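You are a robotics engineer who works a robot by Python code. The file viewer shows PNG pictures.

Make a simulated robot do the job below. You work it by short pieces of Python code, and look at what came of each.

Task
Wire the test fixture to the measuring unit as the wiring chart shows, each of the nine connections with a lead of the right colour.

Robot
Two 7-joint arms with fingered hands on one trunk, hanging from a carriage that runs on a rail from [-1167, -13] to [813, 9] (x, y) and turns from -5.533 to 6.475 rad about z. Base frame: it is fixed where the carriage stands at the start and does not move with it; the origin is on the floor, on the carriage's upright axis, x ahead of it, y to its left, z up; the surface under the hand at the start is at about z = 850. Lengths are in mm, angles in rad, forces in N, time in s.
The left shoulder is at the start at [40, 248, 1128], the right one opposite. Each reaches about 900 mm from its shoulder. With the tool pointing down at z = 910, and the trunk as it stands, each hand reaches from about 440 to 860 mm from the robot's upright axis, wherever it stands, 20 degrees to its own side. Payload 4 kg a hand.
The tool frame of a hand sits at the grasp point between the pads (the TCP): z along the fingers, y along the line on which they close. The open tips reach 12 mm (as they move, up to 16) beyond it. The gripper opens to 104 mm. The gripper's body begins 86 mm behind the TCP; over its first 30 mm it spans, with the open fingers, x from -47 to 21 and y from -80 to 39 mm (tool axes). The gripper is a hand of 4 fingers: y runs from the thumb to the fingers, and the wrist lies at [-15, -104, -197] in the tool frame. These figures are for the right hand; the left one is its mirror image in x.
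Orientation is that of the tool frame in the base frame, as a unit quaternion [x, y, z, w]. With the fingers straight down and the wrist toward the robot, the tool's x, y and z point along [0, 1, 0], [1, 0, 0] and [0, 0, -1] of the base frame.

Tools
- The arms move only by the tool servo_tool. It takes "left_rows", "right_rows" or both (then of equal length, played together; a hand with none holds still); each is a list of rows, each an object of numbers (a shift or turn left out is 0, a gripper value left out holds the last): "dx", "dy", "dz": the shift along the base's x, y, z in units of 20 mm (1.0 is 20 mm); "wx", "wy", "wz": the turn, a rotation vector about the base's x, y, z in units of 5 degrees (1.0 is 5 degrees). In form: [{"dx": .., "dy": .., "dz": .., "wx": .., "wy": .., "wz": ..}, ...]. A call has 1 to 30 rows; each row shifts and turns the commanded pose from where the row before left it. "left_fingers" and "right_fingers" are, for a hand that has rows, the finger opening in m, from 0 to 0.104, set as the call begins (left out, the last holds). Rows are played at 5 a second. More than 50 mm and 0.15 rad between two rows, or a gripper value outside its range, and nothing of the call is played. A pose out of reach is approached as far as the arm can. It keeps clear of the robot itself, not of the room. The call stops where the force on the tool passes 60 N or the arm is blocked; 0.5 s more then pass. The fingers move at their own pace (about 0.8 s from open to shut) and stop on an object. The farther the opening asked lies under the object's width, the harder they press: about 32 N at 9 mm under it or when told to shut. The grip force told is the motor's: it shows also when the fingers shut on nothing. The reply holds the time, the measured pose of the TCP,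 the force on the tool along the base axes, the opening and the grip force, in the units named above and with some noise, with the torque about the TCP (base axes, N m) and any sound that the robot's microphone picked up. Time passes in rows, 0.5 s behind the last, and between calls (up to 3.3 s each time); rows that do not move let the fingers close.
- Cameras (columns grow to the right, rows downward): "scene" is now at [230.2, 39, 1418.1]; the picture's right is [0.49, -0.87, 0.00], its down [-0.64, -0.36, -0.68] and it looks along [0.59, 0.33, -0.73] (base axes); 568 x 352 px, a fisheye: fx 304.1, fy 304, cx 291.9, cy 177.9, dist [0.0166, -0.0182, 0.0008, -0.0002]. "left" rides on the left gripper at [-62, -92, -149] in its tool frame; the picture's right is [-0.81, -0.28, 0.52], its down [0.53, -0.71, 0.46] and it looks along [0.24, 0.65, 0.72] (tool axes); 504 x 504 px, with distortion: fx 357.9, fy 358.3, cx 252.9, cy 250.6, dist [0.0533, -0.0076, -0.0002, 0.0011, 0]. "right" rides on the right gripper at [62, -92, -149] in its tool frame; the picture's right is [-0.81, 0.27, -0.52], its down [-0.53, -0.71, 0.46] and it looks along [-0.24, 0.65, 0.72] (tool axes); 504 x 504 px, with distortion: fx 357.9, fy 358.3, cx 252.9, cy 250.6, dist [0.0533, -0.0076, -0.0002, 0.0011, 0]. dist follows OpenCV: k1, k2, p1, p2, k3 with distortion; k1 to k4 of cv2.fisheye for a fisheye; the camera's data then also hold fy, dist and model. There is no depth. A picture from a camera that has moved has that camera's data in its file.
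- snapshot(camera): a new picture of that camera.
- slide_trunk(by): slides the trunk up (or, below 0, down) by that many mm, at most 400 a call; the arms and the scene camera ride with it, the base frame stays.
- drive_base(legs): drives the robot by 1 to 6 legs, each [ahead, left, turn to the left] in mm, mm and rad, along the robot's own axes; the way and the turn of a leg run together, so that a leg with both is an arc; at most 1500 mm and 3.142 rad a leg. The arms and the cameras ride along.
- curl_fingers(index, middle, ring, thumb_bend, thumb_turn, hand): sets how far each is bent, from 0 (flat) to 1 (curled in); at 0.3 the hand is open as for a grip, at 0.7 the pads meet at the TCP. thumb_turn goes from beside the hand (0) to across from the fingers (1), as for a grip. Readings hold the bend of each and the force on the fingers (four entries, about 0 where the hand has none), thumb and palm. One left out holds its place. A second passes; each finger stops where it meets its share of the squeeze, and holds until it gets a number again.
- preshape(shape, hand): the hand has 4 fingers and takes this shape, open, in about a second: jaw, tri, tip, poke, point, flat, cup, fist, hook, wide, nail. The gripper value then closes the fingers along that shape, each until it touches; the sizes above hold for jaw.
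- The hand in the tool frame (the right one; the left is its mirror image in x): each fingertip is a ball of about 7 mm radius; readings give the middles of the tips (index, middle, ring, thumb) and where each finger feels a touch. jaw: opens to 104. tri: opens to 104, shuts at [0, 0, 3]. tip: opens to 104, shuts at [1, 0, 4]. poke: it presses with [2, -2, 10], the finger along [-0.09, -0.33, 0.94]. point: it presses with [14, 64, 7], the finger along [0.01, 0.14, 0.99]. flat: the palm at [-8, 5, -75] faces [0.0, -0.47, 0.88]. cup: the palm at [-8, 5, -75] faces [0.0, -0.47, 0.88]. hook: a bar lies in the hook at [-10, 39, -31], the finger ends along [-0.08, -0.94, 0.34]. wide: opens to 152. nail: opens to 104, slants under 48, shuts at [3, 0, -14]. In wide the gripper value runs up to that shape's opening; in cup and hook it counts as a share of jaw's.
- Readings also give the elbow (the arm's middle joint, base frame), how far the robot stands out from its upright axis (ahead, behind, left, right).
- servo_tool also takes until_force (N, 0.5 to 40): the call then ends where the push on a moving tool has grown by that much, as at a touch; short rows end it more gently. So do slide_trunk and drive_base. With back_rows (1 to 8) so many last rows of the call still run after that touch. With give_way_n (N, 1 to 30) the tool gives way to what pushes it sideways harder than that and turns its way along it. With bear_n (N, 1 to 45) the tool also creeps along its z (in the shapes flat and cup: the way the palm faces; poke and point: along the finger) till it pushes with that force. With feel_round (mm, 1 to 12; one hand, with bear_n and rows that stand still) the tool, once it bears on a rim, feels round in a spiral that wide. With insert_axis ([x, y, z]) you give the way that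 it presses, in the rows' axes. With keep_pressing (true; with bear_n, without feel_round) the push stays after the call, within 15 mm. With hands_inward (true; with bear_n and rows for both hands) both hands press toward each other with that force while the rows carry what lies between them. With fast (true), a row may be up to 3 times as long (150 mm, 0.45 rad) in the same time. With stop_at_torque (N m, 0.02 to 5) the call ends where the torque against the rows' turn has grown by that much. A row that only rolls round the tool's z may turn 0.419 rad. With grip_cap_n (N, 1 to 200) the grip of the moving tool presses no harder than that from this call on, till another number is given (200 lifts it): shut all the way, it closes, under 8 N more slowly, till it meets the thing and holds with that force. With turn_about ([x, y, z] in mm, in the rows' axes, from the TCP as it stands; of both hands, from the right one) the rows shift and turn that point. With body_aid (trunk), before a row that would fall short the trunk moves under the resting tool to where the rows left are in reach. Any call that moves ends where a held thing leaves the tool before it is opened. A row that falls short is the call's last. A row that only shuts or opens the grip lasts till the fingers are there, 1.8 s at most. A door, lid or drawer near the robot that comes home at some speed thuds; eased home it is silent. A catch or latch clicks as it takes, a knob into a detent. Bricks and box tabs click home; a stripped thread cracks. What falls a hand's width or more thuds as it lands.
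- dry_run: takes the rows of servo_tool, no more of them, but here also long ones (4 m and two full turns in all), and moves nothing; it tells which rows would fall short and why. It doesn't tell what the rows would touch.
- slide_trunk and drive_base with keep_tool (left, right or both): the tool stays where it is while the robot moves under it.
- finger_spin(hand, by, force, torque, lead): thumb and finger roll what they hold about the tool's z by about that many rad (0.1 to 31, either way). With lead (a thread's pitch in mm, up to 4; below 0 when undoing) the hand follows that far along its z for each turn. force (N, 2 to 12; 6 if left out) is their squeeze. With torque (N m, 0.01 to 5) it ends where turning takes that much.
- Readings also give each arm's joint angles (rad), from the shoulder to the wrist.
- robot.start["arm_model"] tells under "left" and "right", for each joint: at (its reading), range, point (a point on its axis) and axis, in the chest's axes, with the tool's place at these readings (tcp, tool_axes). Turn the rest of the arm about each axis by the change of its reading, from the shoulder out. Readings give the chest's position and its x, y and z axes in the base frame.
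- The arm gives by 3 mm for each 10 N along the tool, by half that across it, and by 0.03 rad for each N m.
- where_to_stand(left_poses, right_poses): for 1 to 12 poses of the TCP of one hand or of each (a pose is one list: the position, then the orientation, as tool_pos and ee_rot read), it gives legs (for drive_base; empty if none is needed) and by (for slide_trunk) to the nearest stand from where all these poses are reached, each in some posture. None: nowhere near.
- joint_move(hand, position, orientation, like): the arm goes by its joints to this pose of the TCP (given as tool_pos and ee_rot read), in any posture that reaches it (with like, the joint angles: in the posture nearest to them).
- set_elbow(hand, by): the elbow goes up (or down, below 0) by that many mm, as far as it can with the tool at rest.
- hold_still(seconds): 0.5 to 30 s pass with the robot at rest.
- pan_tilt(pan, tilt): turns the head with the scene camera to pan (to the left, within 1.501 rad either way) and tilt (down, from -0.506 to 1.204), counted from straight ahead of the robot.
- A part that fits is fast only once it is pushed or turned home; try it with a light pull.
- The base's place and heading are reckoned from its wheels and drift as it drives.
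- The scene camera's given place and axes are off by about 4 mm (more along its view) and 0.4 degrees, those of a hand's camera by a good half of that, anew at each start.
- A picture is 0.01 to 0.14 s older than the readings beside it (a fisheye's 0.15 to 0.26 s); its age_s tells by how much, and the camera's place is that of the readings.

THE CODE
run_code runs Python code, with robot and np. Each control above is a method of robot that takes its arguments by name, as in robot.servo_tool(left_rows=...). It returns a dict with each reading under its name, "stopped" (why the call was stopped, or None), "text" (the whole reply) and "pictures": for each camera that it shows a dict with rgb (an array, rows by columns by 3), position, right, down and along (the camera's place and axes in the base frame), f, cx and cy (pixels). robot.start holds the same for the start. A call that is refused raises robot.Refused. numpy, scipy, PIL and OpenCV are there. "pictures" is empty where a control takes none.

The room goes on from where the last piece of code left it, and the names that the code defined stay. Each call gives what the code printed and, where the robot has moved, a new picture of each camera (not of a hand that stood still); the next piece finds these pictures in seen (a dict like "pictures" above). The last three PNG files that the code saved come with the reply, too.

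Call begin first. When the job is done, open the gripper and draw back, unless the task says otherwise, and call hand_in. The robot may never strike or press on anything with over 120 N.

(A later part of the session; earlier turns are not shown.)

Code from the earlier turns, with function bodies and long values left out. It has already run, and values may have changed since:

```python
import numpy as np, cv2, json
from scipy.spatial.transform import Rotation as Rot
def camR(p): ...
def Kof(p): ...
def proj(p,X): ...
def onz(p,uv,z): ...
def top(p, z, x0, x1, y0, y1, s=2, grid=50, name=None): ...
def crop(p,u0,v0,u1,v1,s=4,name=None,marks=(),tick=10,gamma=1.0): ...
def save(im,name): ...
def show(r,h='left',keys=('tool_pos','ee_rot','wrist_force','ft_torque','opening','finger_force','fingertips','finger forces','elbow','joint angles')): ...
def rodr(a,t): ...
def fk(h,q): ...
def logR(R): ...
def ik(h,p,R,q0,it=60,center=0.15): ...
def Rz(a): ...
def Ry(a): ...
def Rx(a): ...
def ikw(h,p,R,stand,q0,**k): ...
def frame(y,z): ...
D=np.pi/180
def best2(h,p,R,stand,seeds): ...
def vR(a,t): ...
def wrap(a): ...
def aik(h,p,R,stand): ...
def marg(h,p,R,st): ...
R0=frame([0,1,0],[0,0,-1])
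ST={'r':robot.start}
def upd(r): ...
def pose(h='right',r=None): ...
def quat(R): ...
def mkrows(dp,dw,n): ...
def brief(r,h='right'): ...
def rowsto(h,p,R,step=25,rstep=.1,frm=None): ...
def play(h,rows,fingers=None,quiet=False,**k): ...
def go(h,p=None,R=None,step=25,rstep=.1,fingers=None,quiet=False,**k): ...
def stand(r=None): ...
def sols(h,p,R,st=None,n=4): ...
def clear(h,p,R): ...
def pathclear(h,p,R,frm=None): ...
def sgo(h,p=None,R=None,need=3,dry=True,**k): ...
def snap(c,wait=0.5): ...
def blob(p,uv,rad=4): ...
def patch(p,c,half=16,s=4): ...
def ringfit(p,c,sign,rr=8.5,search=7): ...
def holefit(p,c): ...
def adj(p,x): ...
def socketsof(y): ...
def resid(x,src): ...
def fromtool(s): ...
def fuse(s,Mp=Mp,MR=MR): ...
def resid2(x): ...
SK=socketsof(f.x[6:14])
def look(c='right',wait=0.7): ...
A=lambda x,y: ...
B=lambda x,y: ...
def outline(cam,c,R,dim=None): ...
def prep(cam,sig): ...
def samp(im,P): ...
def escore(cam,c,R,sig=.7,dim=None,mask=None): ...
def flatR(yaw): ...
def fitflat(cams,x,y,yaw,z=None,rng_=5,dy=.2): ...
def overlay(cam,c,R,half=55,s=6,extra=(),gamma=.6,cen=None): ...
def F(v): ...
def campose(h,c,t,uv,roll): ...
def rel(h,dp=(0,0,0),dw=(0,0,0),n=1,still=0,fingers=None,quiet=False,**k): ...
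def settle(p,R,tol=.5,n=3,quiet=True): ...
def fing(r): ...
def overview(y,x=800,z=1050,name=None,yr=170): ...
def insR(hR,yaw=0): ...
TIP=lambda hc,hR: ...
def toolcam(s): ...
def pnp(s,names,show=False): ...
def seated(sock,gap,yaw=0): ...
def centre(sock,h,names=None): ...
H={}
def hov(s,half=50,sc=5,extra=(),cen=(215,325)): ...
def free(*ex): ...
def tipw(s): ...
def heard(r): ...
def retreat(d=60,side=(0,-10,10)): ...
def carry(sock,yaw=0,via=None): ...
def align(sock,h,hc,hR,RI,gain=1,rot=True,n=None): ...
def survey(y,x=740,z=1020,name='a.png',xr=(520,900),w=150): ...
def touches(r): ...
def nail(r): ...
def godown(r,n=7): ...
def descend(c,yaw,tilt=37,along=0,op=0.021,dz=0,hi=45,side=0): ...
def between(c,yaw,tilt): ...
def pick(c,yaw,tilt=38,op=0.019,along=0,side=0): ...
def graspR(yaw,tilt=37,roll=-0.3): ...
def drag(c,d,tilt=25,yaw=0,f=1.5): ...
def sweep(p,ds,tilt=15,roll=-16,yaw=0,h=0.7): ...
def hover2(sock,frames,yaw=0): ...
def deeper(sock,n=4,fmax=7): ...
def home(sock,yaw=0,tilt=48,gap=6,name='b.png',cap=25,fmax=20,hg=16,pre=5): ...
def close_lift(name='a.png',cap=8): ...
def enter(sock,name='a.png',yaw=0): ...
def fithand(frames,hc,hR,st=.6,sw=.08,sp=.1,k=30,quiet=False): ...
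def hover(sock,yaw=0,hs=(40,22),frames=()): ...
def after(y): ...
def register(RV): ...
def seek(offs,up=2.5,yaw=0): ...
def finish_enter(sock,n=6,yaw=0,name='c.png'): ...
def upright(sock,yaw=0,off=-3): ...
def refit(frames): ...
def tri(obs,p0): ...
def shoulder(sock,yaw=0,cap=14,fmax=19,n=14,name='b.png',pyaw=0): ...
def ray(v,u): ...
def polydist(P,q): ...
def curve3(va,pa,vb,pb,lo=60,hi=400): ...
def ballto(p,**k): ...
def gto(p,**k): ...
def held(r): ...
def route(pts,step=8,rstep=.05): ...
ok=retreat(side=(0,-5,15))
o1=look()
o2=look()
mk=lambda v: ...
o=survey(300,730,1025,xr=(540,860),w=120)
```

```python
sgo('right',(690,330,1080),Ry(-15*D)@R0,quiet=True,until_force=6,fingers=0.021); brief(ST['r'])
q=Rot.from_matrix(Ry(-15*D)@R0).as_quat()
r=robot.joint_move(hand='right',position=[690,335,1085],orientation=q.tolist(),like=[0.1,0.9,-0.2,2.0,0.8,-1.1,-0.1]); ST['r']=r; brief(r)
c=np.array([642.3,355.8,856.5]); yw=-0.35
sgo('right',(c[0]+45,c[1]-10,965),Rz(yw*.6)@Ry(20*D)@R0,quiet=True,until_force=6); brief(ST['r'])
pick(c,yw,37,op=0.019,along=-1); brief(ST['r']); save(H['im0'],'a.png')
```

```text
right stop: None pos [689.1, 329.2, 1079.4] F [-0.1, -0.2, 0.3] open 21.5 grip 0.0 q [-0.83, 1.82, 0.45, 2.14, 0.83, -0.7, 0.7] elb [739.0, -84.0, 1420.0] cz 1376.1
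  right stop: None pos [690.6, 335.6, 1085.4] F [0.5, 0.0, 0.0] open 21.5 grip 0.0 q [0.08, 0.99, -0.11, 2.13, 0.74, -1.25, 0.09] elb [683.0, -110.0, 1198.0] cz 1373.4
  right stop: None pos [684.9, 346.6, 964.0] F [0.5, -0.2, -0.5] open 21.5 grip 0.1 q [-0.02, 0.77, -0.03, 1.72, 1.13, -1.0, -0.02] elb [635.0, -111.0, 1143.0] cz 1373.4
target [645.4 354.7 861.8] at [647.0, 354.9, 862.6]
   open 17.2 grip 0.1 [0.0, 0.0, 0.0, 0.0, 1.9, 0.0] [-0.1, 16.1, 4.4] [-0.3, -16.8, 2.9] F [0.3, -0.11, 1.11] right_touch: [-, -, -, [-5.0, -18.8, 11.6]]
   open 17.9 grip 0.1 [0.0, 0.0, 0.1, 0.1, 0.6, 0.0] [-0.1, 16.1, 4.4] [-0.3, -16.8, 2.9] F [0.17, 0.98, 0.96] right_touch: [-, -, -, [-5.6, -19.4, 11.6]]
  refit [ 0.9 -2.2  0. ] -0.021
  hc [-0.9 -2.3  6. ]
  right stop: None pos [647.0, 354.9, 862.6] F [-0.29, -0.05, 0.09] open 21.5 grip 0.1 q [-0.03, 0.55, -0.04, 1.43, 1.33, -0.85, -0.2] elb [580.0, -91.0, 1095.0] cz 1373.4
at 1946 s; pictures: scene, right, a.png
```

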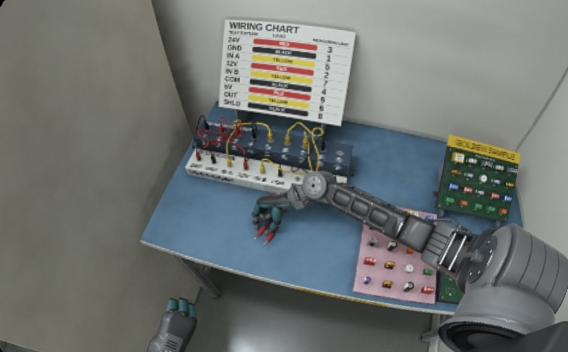

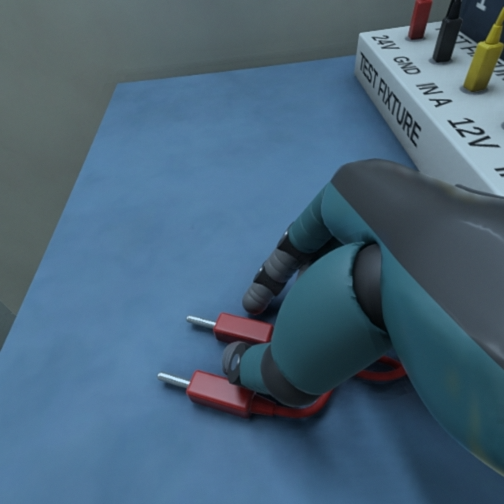

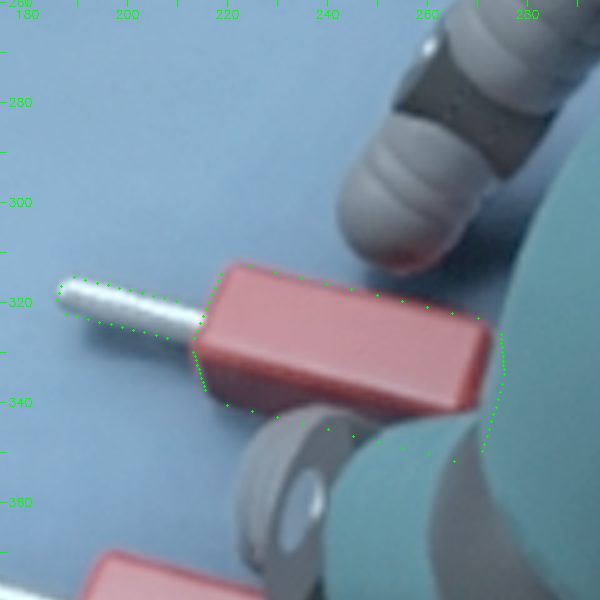

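```python
r=rel('right',(-.3,-.8,-.8),still=3,quiet=True); fing(r)
between(H['c'],H['yaw'],37)
close_lift()
L=[H['im1']]
for i in range(2):
    r=rel('right',(2,2,12),n=4,still=2,quiet=True); fing(r)
    if r['stopped']: break
    L.append(hov(look(),60,5,cen=(235,320)))
save(np.hstack(L),'a.png')
```

```text
open 18.7 grip 0.1 [0.1, 0.0, 0.0, 0.0, 2.3, 0.0] [-0.1, 16.1, 4.4] [0.6, -17.7, 3.1] F [0.55, -0.07, 2.44] right_touch: [-, -, -, [-5.0, -20.3, 12.5]]
  refit [-0.1 -0.1  0. ] -0.002
  hc [-0.9 -1.9  5.6]
   open 8.0 grip 7.7 [6.9, 0.0, 0.1, 0.1, 8.8, 0.0] [0.4, 8.9, 4.3] [1.1, -13.1, 3.3] F [0.25, -1.27, 2.45] right_touch: [[0.5, 4.5, 3.7], -, -, [-0.3, -8.8, 4.5]]
   open 7.3 grip 4.5 [4.5, 0.0, 0.0, 0.0, 4.4, 0.1] [1.0, 10.0, 3.8] [0.0, -13.1, 3.4] F [-0.26, 0.29, 0.12] right_touch: [[1.2, 4.5, 4.2], -, -, [0.4, -6.6, 4.2]]
  wide pitch -0.3  inhand shift [ 0.31 -0.33  0.09] turn deg (roll,pitch,yaw) [ 3.2 -0.7  4.2] tip [25.76 -3.46 25.13] was [25.18 -0.6  25.39] score 6.7
  grip point in plug frame [-0.4 -0.4  2.3]
   open 7.3 grip 4.7 [4.4, 0.0, 0.0, 0.1, 4.5, 0.1] [1.0, 10.0, 3.8] [0.0, -13.1, 3.4] F [0.05, -0.09, -0.23] right_touch: [[1.3, 5.2, 4.3], -, -, [-0.4, -6.6, 3.6]]
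   open 7.3 grip 4.8 [4.3, 0.0, 0.0, 0.1, 4.4, 0.0] [1.0, 10.0, 3.8] [0.0, -13.1, 3.4] F [0.2, -0.19, -0.33] right_touch: [[1.7, 5.9, 4.4], -, -, [0.7, -6.3, 3.4]]
at 1956 s; pictures: scene, right, a.png
```

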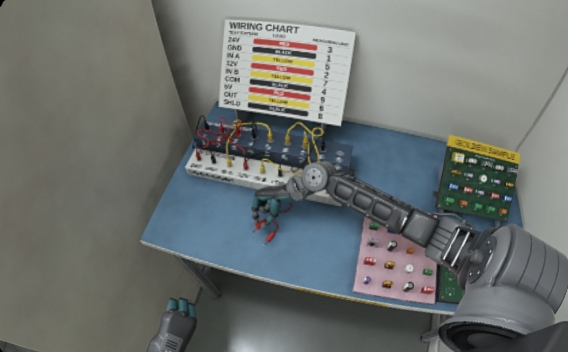

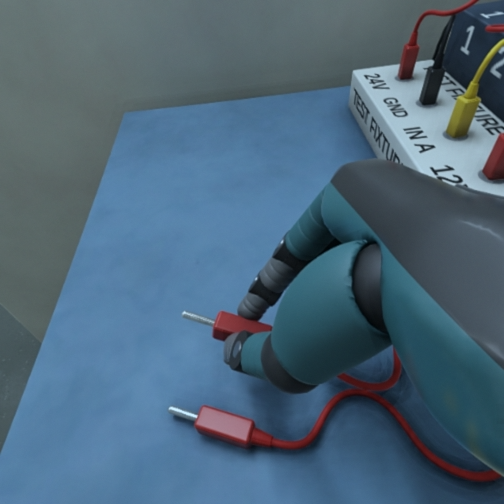

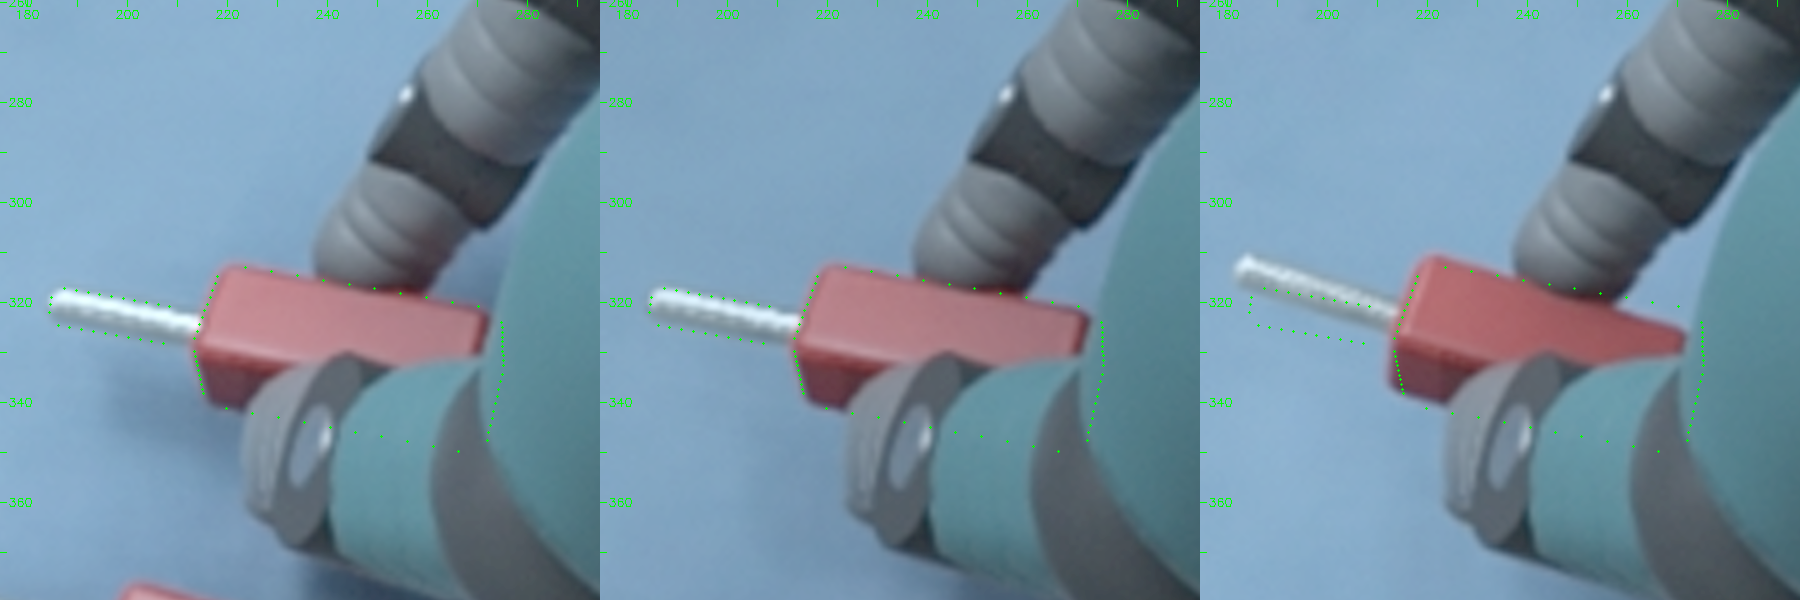

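```python
r=rel('right',n=5,fingers=0.0,grip_cap_n=12,quiet=True); fing(r)
f=look()
c_,R_=fithand([f],H['hc0'],H['hR0'],sp=.2)
save(np.hstack([overlay(f,f['tp']+f['tR']@c_,f['tR']@R_,half=60,s=5,cen=(235,320)),cv2.resize(f['rgb'],(600,600))]),'a.png')
l=look('left',0); save(crop(l,304,60,504,260,s=4),'b.png')
```

```text
open 8.2 grip 5.7 [5.1, 0.1, 0.1, 0.1, 5.2, 0.0] [1.5, 9.3, 4.2] [2.1, -13.9, 3.5] F [0.0, 0.34, 0.02] right_touch: [[1.1, 3.9, 3.3], -, -, [1.0, -7.9, 2.8]]
  inhand shift [ 0.39 -1.03  0.51] turn deg (roll,pitch,yaw) [  1.7 -12.6   2.4] tip [29.8  -3.05 20.13] was [25.18 -0.6  25.39] score 6.9
at 1957 s; pictures: scene, a.png, b.png
```

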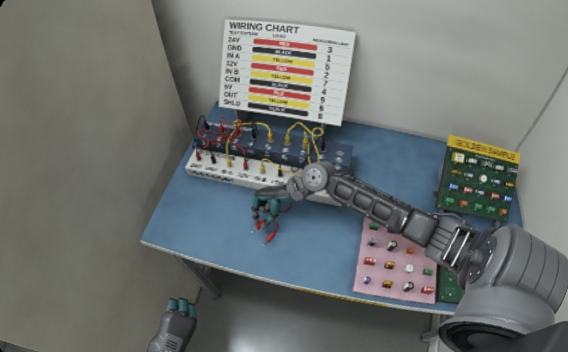

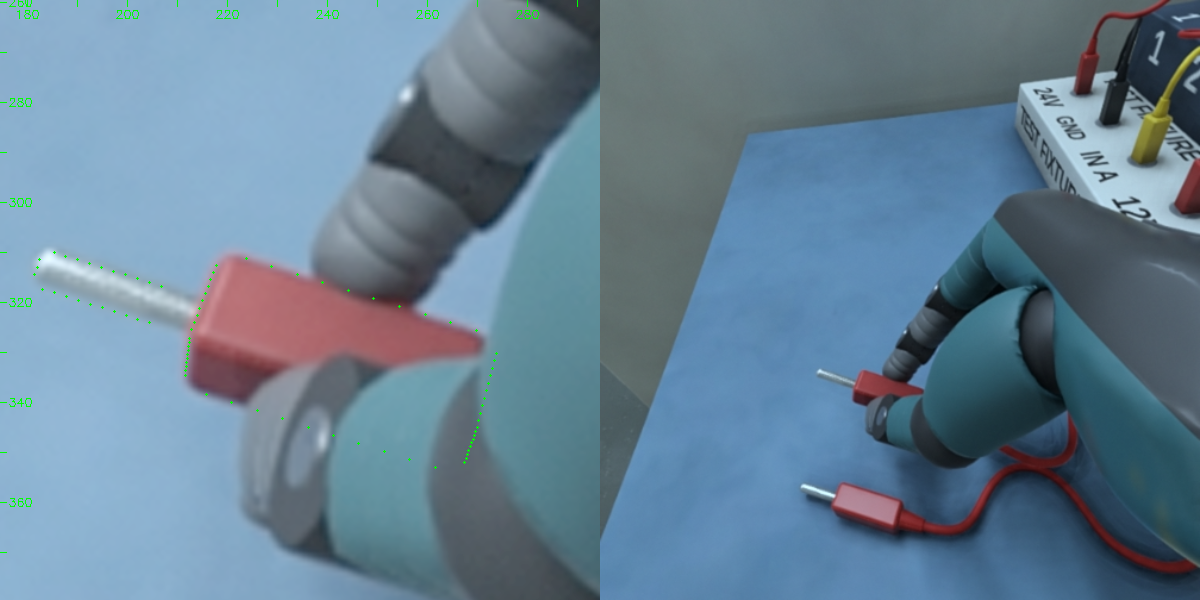

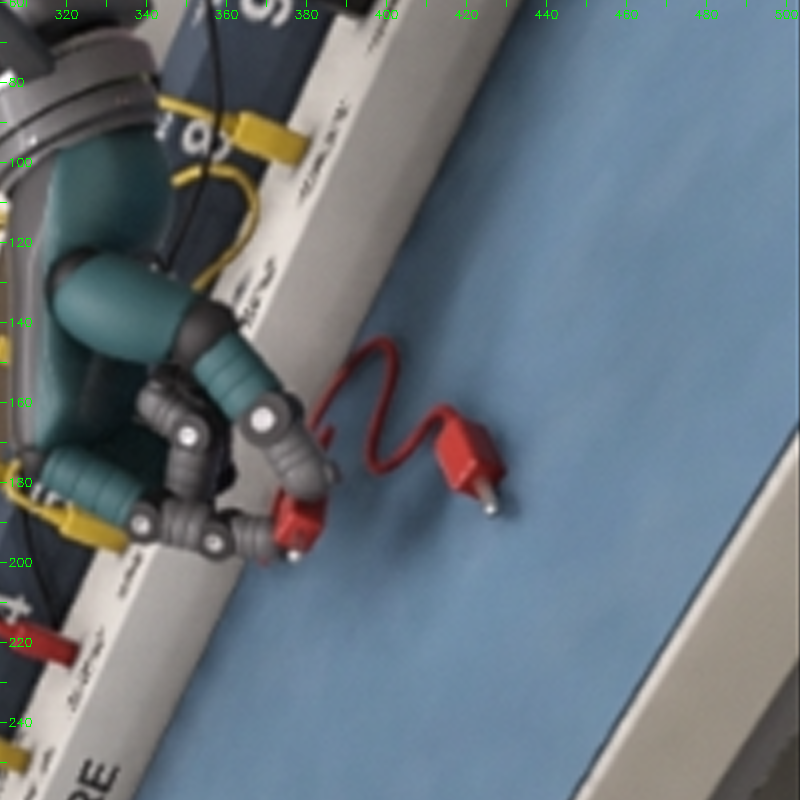

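```python
H['hc'],H['hR']=c_,R_
p,R=pose(); L=[]
def pit(f):
    H['hc0'][1]=(f['tips'][0][1]+f['tips'][3][1])/2
    c_,R_=fithand([f],H['hc'],H['hR'],sp=.15,quiet=True)
    w=H['hR0'].T@Rot.from_matrix(R_@H['hR0'].T).as_rotvec()/D; print('   turn',np.round(w,1)); H['hc'],H['hR']=c_,R_; return w[1]
for pt in [(tuple(p+[8,0,25]),R),(tuple(p+[20,-8,55]),Rz(-.25)@Ry(25*D)@R0)]:
    fs=route([pt]); w=pit(fs[0]); L.append(hov(fs[0],60,5,cen=(235,320)))
    if w<-20 or not held(ST['r']): break
save(np.hstack(L),'a.png')
l=look('left',0); save(crop(l,260,60,460,260,s=4),'b.png')
```

```text
open 7.7 grip 5.6 [5.2, 0.0, 0.1, 0.1, 5.2, 0.0] [1.5, 9.3, 4.2] [-0.1, -13.2, 2.9] F [0.07, 0.15, -0.15] right_touch: [[0.4, 4.4, 4.3], -, -, [0.2, -8.1, 2.8]]
   turn [  1.2 -13.6   3.5]
   open 7.6 grip 5.5 [5.2, 0.0, 0.1, 0.0, 5.2, 0.0] [1.5, 9.3, 4.2] [1.6, -13.2, 3.1] F [0.02, 0.27, 0.12] right_touch: [[0.9, 3.6, 3.6], -, -, [1.3, -7.6, 2.7]]
   turn [  4.1 -14.8   1.3]
at 1962 s; pictures: scene, right, a.png, b.png
```

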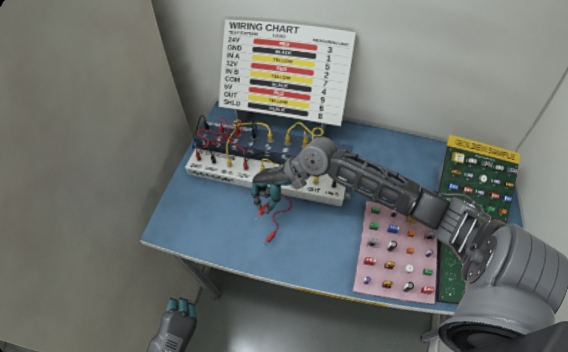

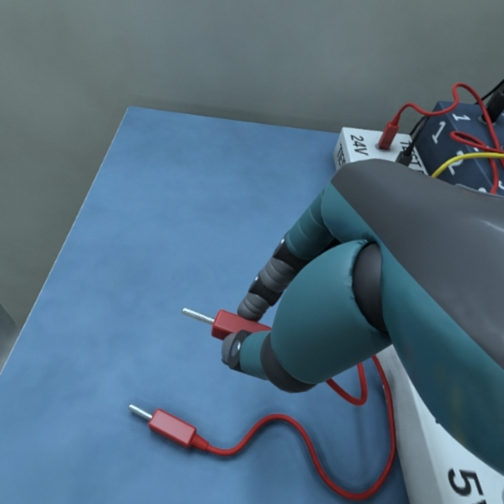

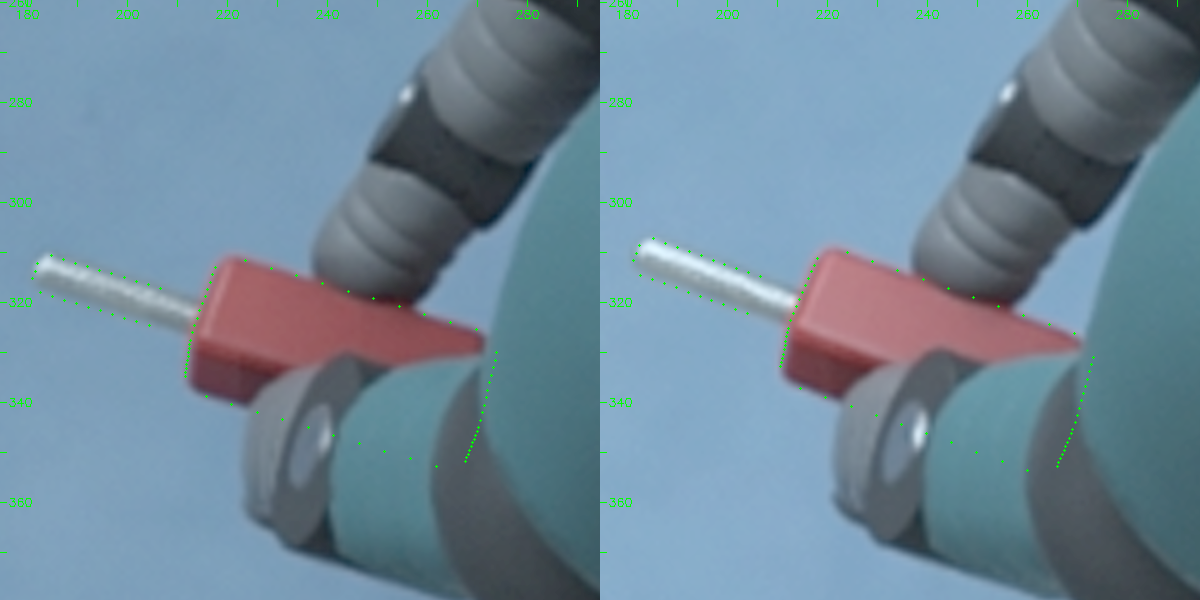

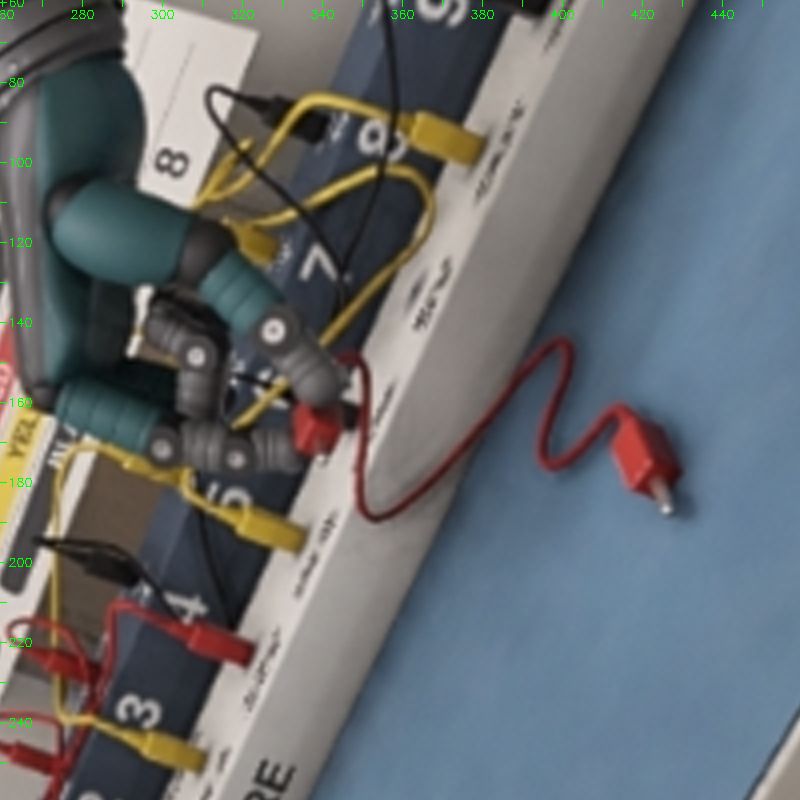

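```python
L=[]
for pt in [((705,330,995),Rz(-.1)@Ry(-10*D)@R0),((740,310,1000),Ry(-42*D)@R0),((770,295,985),None)]:
    R=pt[1] if pt[1] is not None else insR(H['hR'])
    fs=route([(pt[0],R)]); w=pit(fs[0]); L.append(hov(fs[0],60,5,cen=(235,320)))
    if w<-24 or not held(ST['r']): break
save(np.hstack(L),'a.png'); brief(ST['r'])
l=look('left',0); save(crop(l,260,40,480,260,s=4),'b.png')
```

```text
open 7.2 grip 5.4 [5.2, 0.0, 0.1, 0.0, 5.3, 0.1] [1.5, 9.3, 4.2] [1.6, -13.2, 3.1] F [-0.04, 0.05, 0.0] right_touch: [[0.2, 4.5, 4.3], -, -, [1.0, -7.9, 3.0]]
   turn [  4.5 -13.4   1.1]
   open 7.2 grip 5.6 [5.2, 0.1, 0.0, 0.1, 5.2, 0.0] [1.5, 9.3, 4.2] [1.6, -13.2, 3.1] F [-0.02, -0.04, -0.06] right_touch: [[0.3, 3.9, 4.0], -, -, [0.4, -8.0, 3.2]]
   turn [  7.9 -17.1   3.1]
   open 7.2 grip 5.0 [5.2, 0.1, 0.1, 0.0, 5.1, 0.0] [1.5, 9.3, 4.2] [1.6, -13.2, 3.1] F [0.23, 0.07, -0.23] right_touch: [[0.6, 4.1, 3.8], -, -, [1.1, -7.4, 2.2]]
   turn [  6.5 -19.7   5.5]
  right stop: None pos [771.2, 295.3, 983.4] F [0.23, 0.07, -0.23] open 7.2 grip 5.0 q [-0.2, 0.82, -0.35, 1.96, -0.7, -1.01, 0.24] elb [623.0, -153.0, 1145.0] cz 1373.4
at 1973 s; pictures: scene, right, a.png, b.png
```

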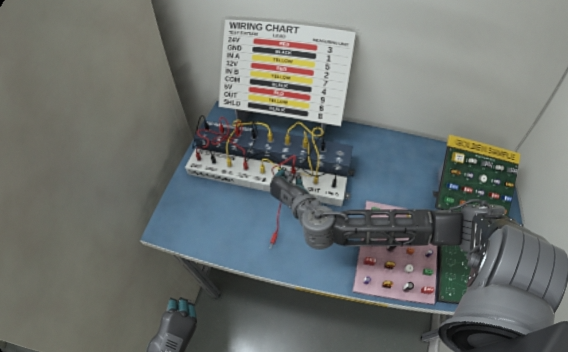

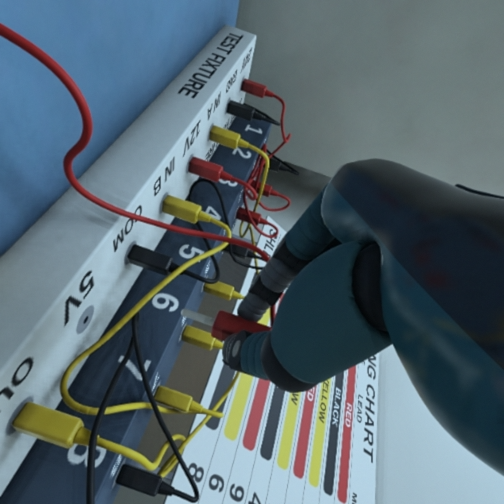

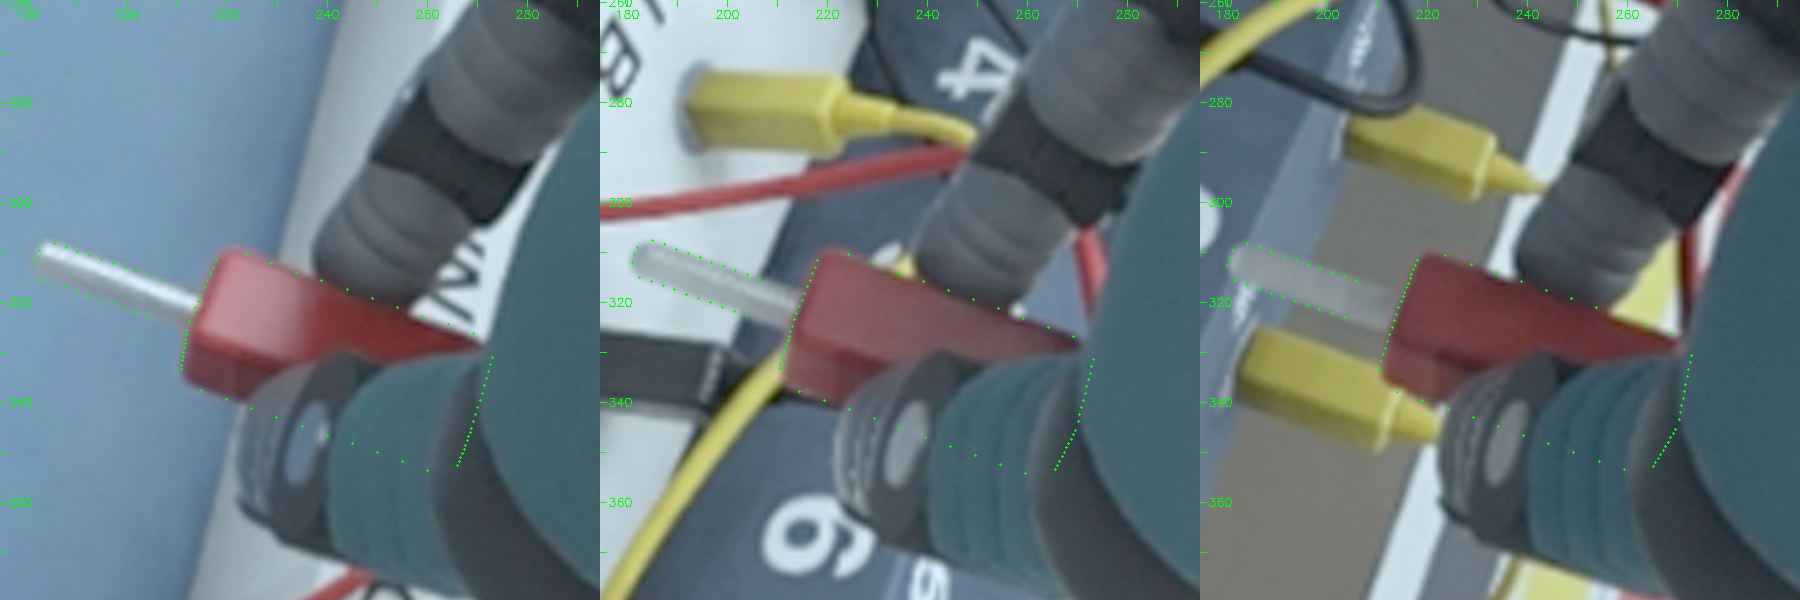

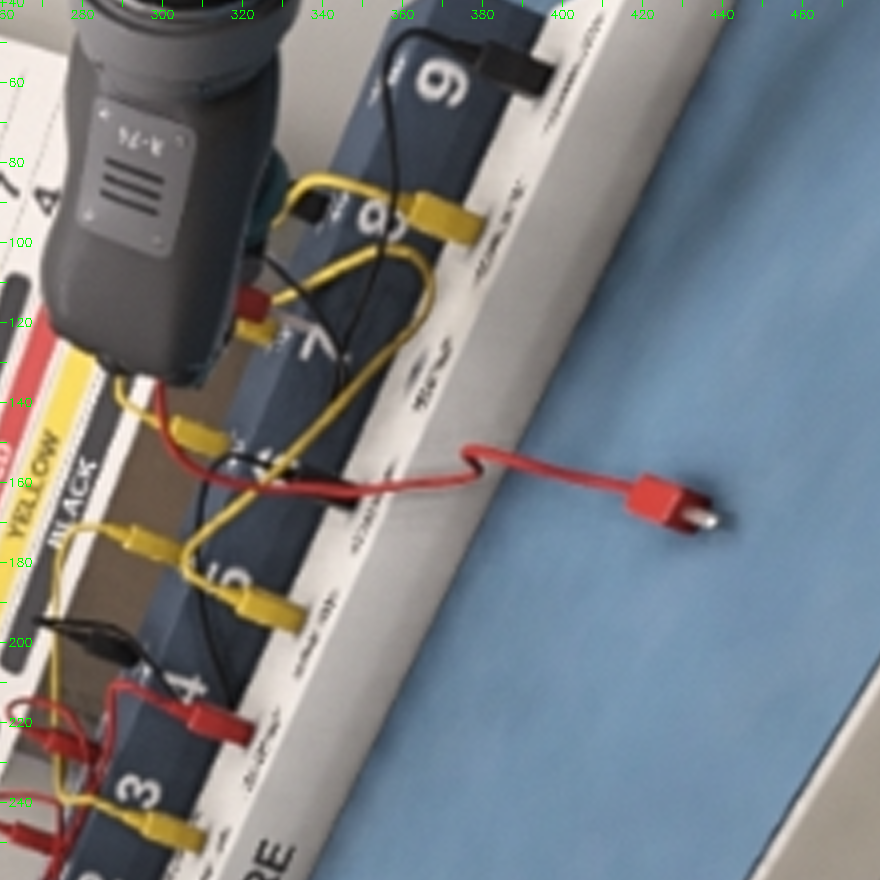

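```python
H['hc00'],H['hR00']=H['hc0'].copy(),H['hR0'].copy()
t=np.array(fs[0]['tips']); Gm=(t[0]+t[3])/2
Rr=Rot.from_rotvec(H['hR00']@np.array([3,-16,2.5])*D).as_matrix()
H['hc0']=Gm+Rr@(H['hc00']-Gm)+[.3,0,.3]; H['hR0']=Rr@H['hR00']
refit(fs)
hover('F7',hs=(38,24),frames=fs); brief(ST['r'])
```

```text
wide pitch -4.0  inhand shift [ 0.2  -0.63  0.41] turn deg (roll,pitch,yaw) [ 1.3 -2.   1.5] tip [31.27 -3.84 17.64] was [30.57 -2.33 18.32] score 7.3
   open 9.0 grip 5.3 [5.4, 0.1, 0.0, 0.0, 5.6, 0.0] [0.8, 10.3, 4.1] [-0.2, -12.9, 3.1] F [-0.25, 0.18, 0.5] right_touch: [[0.6, 4.1, 3.8], -, -, [-0.2, -6.8, 3.5]]
  wide pitch -0.9  inhand shift [-0.09 -0.41  0.36] turn deg (roll,pitch,yaw) [ 0.9 -1.6  3.2] tip [30.84 -3.98 17.73] was [30.57 -1.68 18.32] score 8.2
  tip-socket [ 0.67 -0.69 24.47] turn [1.9 0.4 0.2] []
  tip-socket [0.24 0.28 9.77] turn [0. 0. 0.] []
  at [-1.13  0.19  3.16] []
  right stop: None pos [816.3, 294.0, 927.7] F [-0.27, 0.01, -0.21] open 8.8 grip 5.1 q [-0.18, 0.76, -0.34, 1.7, -0.89, -0.82, 0.47] elb [612.0, -145.0, 1131.0] cz 1373.4
at 1981 s; pictures: scene, right, a.png
```

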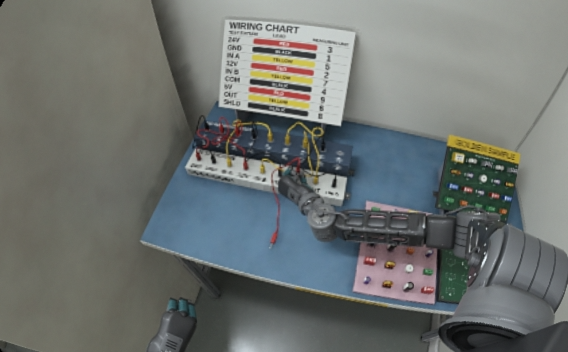

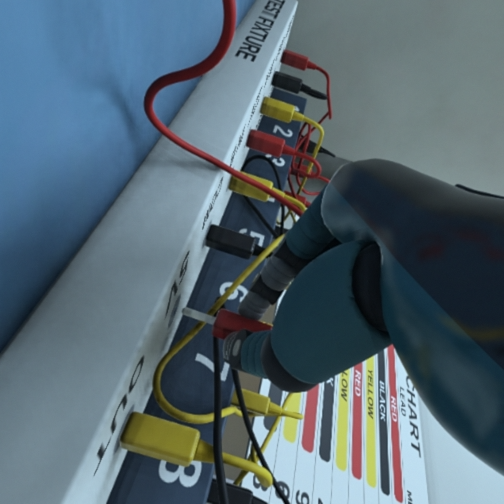

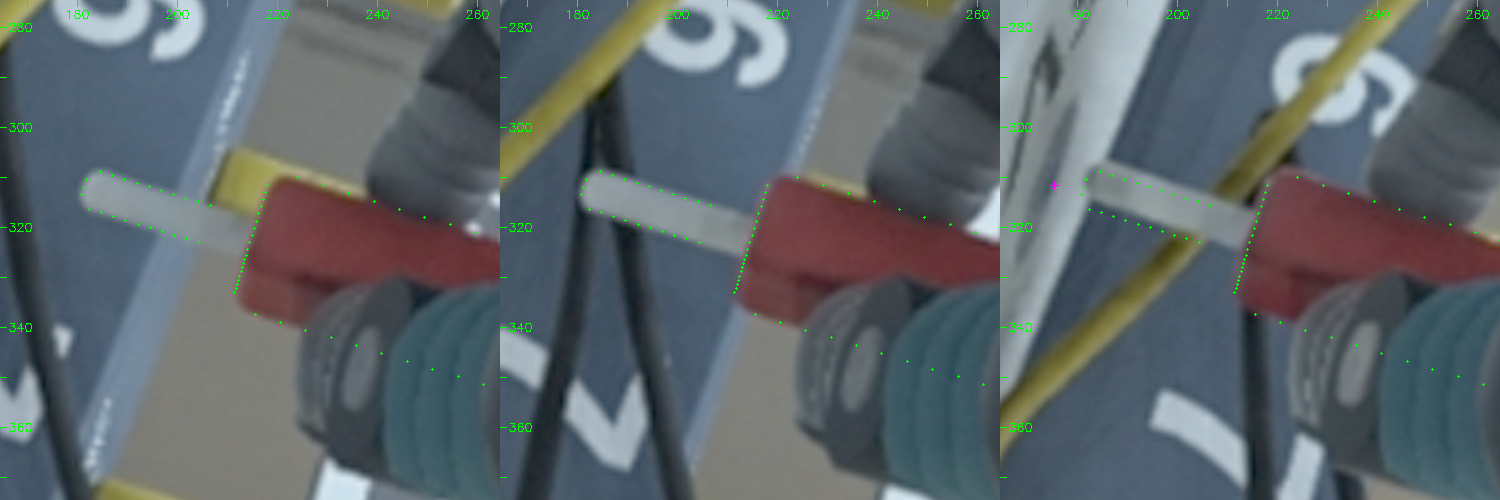

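```python
f=look()
H['hc0'][1]=(f['tips'][0][1]+f['tips'][3][1])/2
c_,R_=fithand([f,H['fr'][-1]],H['hc0'],H['hR0'],sp=.03)
e=f['tp']+f['tR']@TIP(c_,R_)-SK['F7']; print(np.round(e,2))
ring=[np.array(proj(f,SK['F7']+9*np.array([np.cos(a),np.sin(a),0]))).ravel() for a in np.arange(0,6.28,.785)]
a=overlay(f,f['tp']+f['tR']@c_,f['tR']@R_,half=30,s=13,cen=(190,313),extra=ring+[proj(f,SK['F7'])],gamma=.9)
l=look('left',0)
b=overlay(l,f['tp']+f['tR']@c_,f['tR']@R_,half=30,s=13,extra=[proj(l,SK['F7'])],gamma=.9)
save(np.hstack([a,b]),'a.png')
```

```text
inhand shift [ 0.26 -0.42  0.25] turn deg (roll,pitch,yaw) [ 0.8  0.4 -0. ] tip [30.73 -2.14 18.78] was [30.57 -1.68 18.32] score 7.3
[-0.13  2.05  3.05]
at 1982 s; pictures: scene, a.png
```

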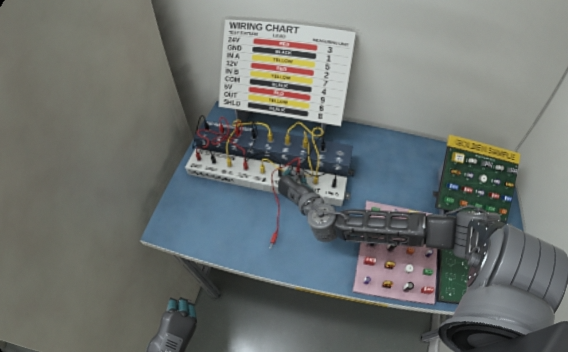

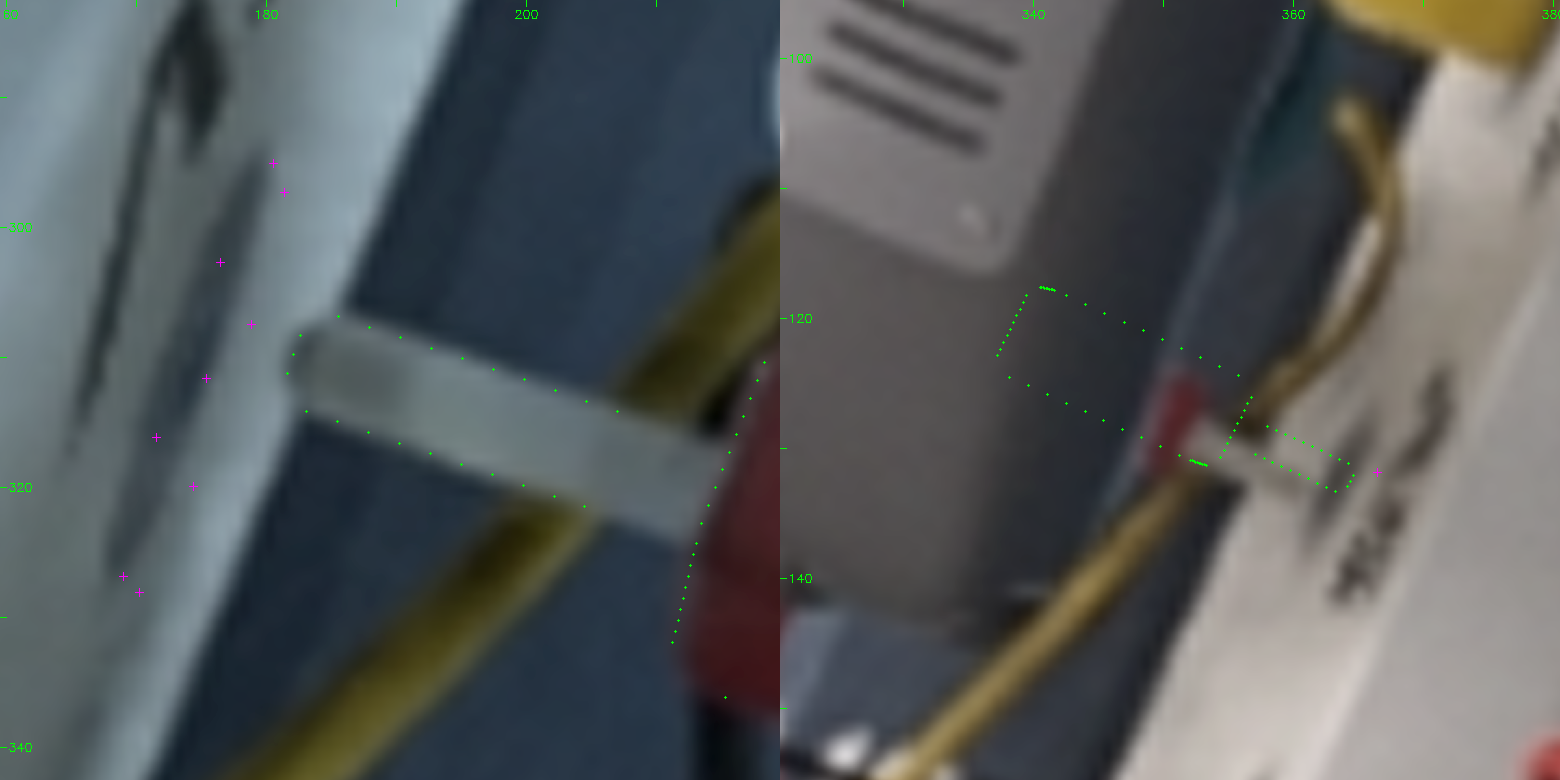

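```python
H['hc'],H['hR']=c_,R_
H['e']=np.array([0.3,1.75,3.8]); ok=enter('F7'); print(ok)
```

```text
Fz [0.79, 3.19] Fy [-0.33, 0.17]
   open 6.4 grip 11.9 [11.1, 0.0, 0.0, 0.1, 10.6, 0.1] [0.8, 10.3, 4.1] [0.3, -12.6, 3.0] F [-0.77, 0.17, 3.19] right_touch: [[1.2, 5.8, 4.2], -, -, [0.7, -6.9, 3.4]]
  grip pt [-4.9 -0.8 31.7] EARLY
False
at 1985 s; pictures: scene, right, a.png
```

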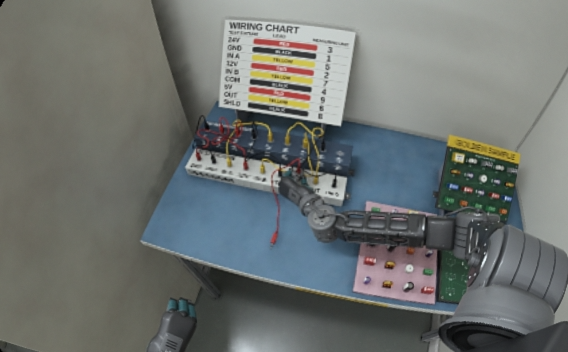

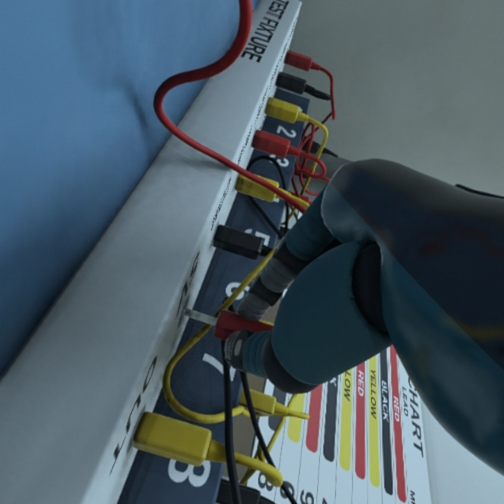

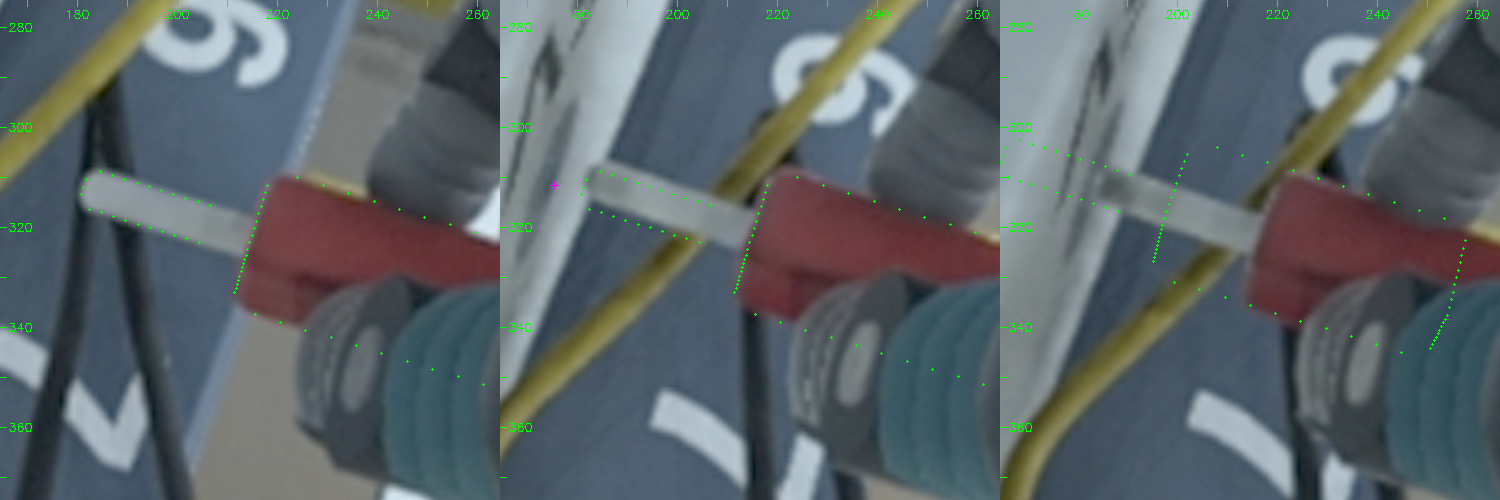

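```python
rel('right',(0,0,.5),quiet=True)
ok=seek([(1.5,0),(-1.5,0),(3,0),(-3,0)],up=3); print(ok)
s=look(); save(crop(s,165,290,235,340,s=10,gamma=.8),'a.png')
```

```text
try 1.5 0 [-0.35, 0.44, 2.22]
  try -1.5 0 [0.03, -0.05, -0.17]
     deeper [-0.5, 0.03, -0.01]
True
at 1993 s; pictures: scene, a.png
```

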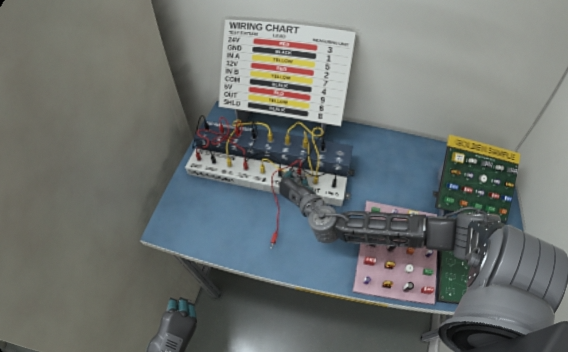

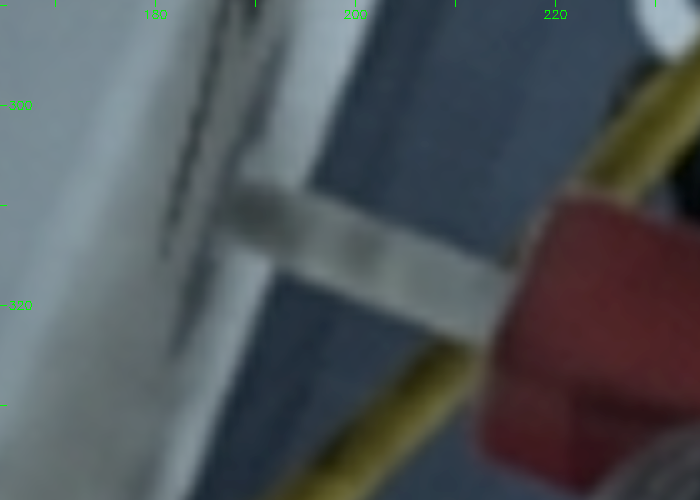

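```python
for i in range(2):
    r=rel('right',(0.4,0.2,-1.5),still=3,quiet=True); fing(r)
s=look(); t=np.array(s['tips']); e=s['tp']+s['tR']@((t[0]+t[3])/2)-SK['F7']; print(np.round(e,1))
d=np.array([-4,0,0])-e; d[2]=0
r=rel('right',d,n=3,still=3,quiet=True); fing(r)
finish_enter('F7',n=5)
```

```text
open 8.2 grip 5.6 [4.9, 0.0, 0.1, 0.0, 4.6, 0.0] [1.8, 9.3, 4.4] [0.7, -12.9, 3.6] F [-0.35, 0.19, 1.14] right_touch: [[0.8, 4.8, 4.7], -, -, [0.8, -7.2, 2.8]]
   open 8.6 grip 5.3 [9.0, 0.0, 0.1, 0.0, 8.1, 0.0] [0.7, 8.1, 4.2] [0.0, -13.4, 3.0] F [-0.66, 0.42, 1.98] right_touch: [[1.4, 4.4, 4.5], -, -, [-0.4, -7.9, 2.5]]
[-3.9 -3.  27. ]
   open 8.2 grip 5.3 [4.7, 0.0, 0.0, 0.0, 5.1, 0.0] [0.7, 8.1, 4.2] [0.0, -13.4, 3.0] F [-0.31, -0.05, 0.75] right_touch: [[1.3, 4.5, 4.3], -, -, [-0.2, -8.0, 2.3]]
  Fz [3.01, 3.55, 2.35, 3.0, 4.23] Fy [-0.28, -0.21, -0.99, -1.14, -1.03]
   open 7.4 grip 11.9 [10.9, 0.1, 0.0, 0.1, 12.1, 0.0] [1.4, 8.5, 3.9] [1.0, -13.7, 3.2] F [-0.85, -1.03, 4.23] right_touch: [[1.9, 5.8, 4.4], -, -, [0.9, -8.4, 3.1]]
  grip pt [-3.2 -1.  20.1]
at 2003 s; pictures: scene, right, c.png
```

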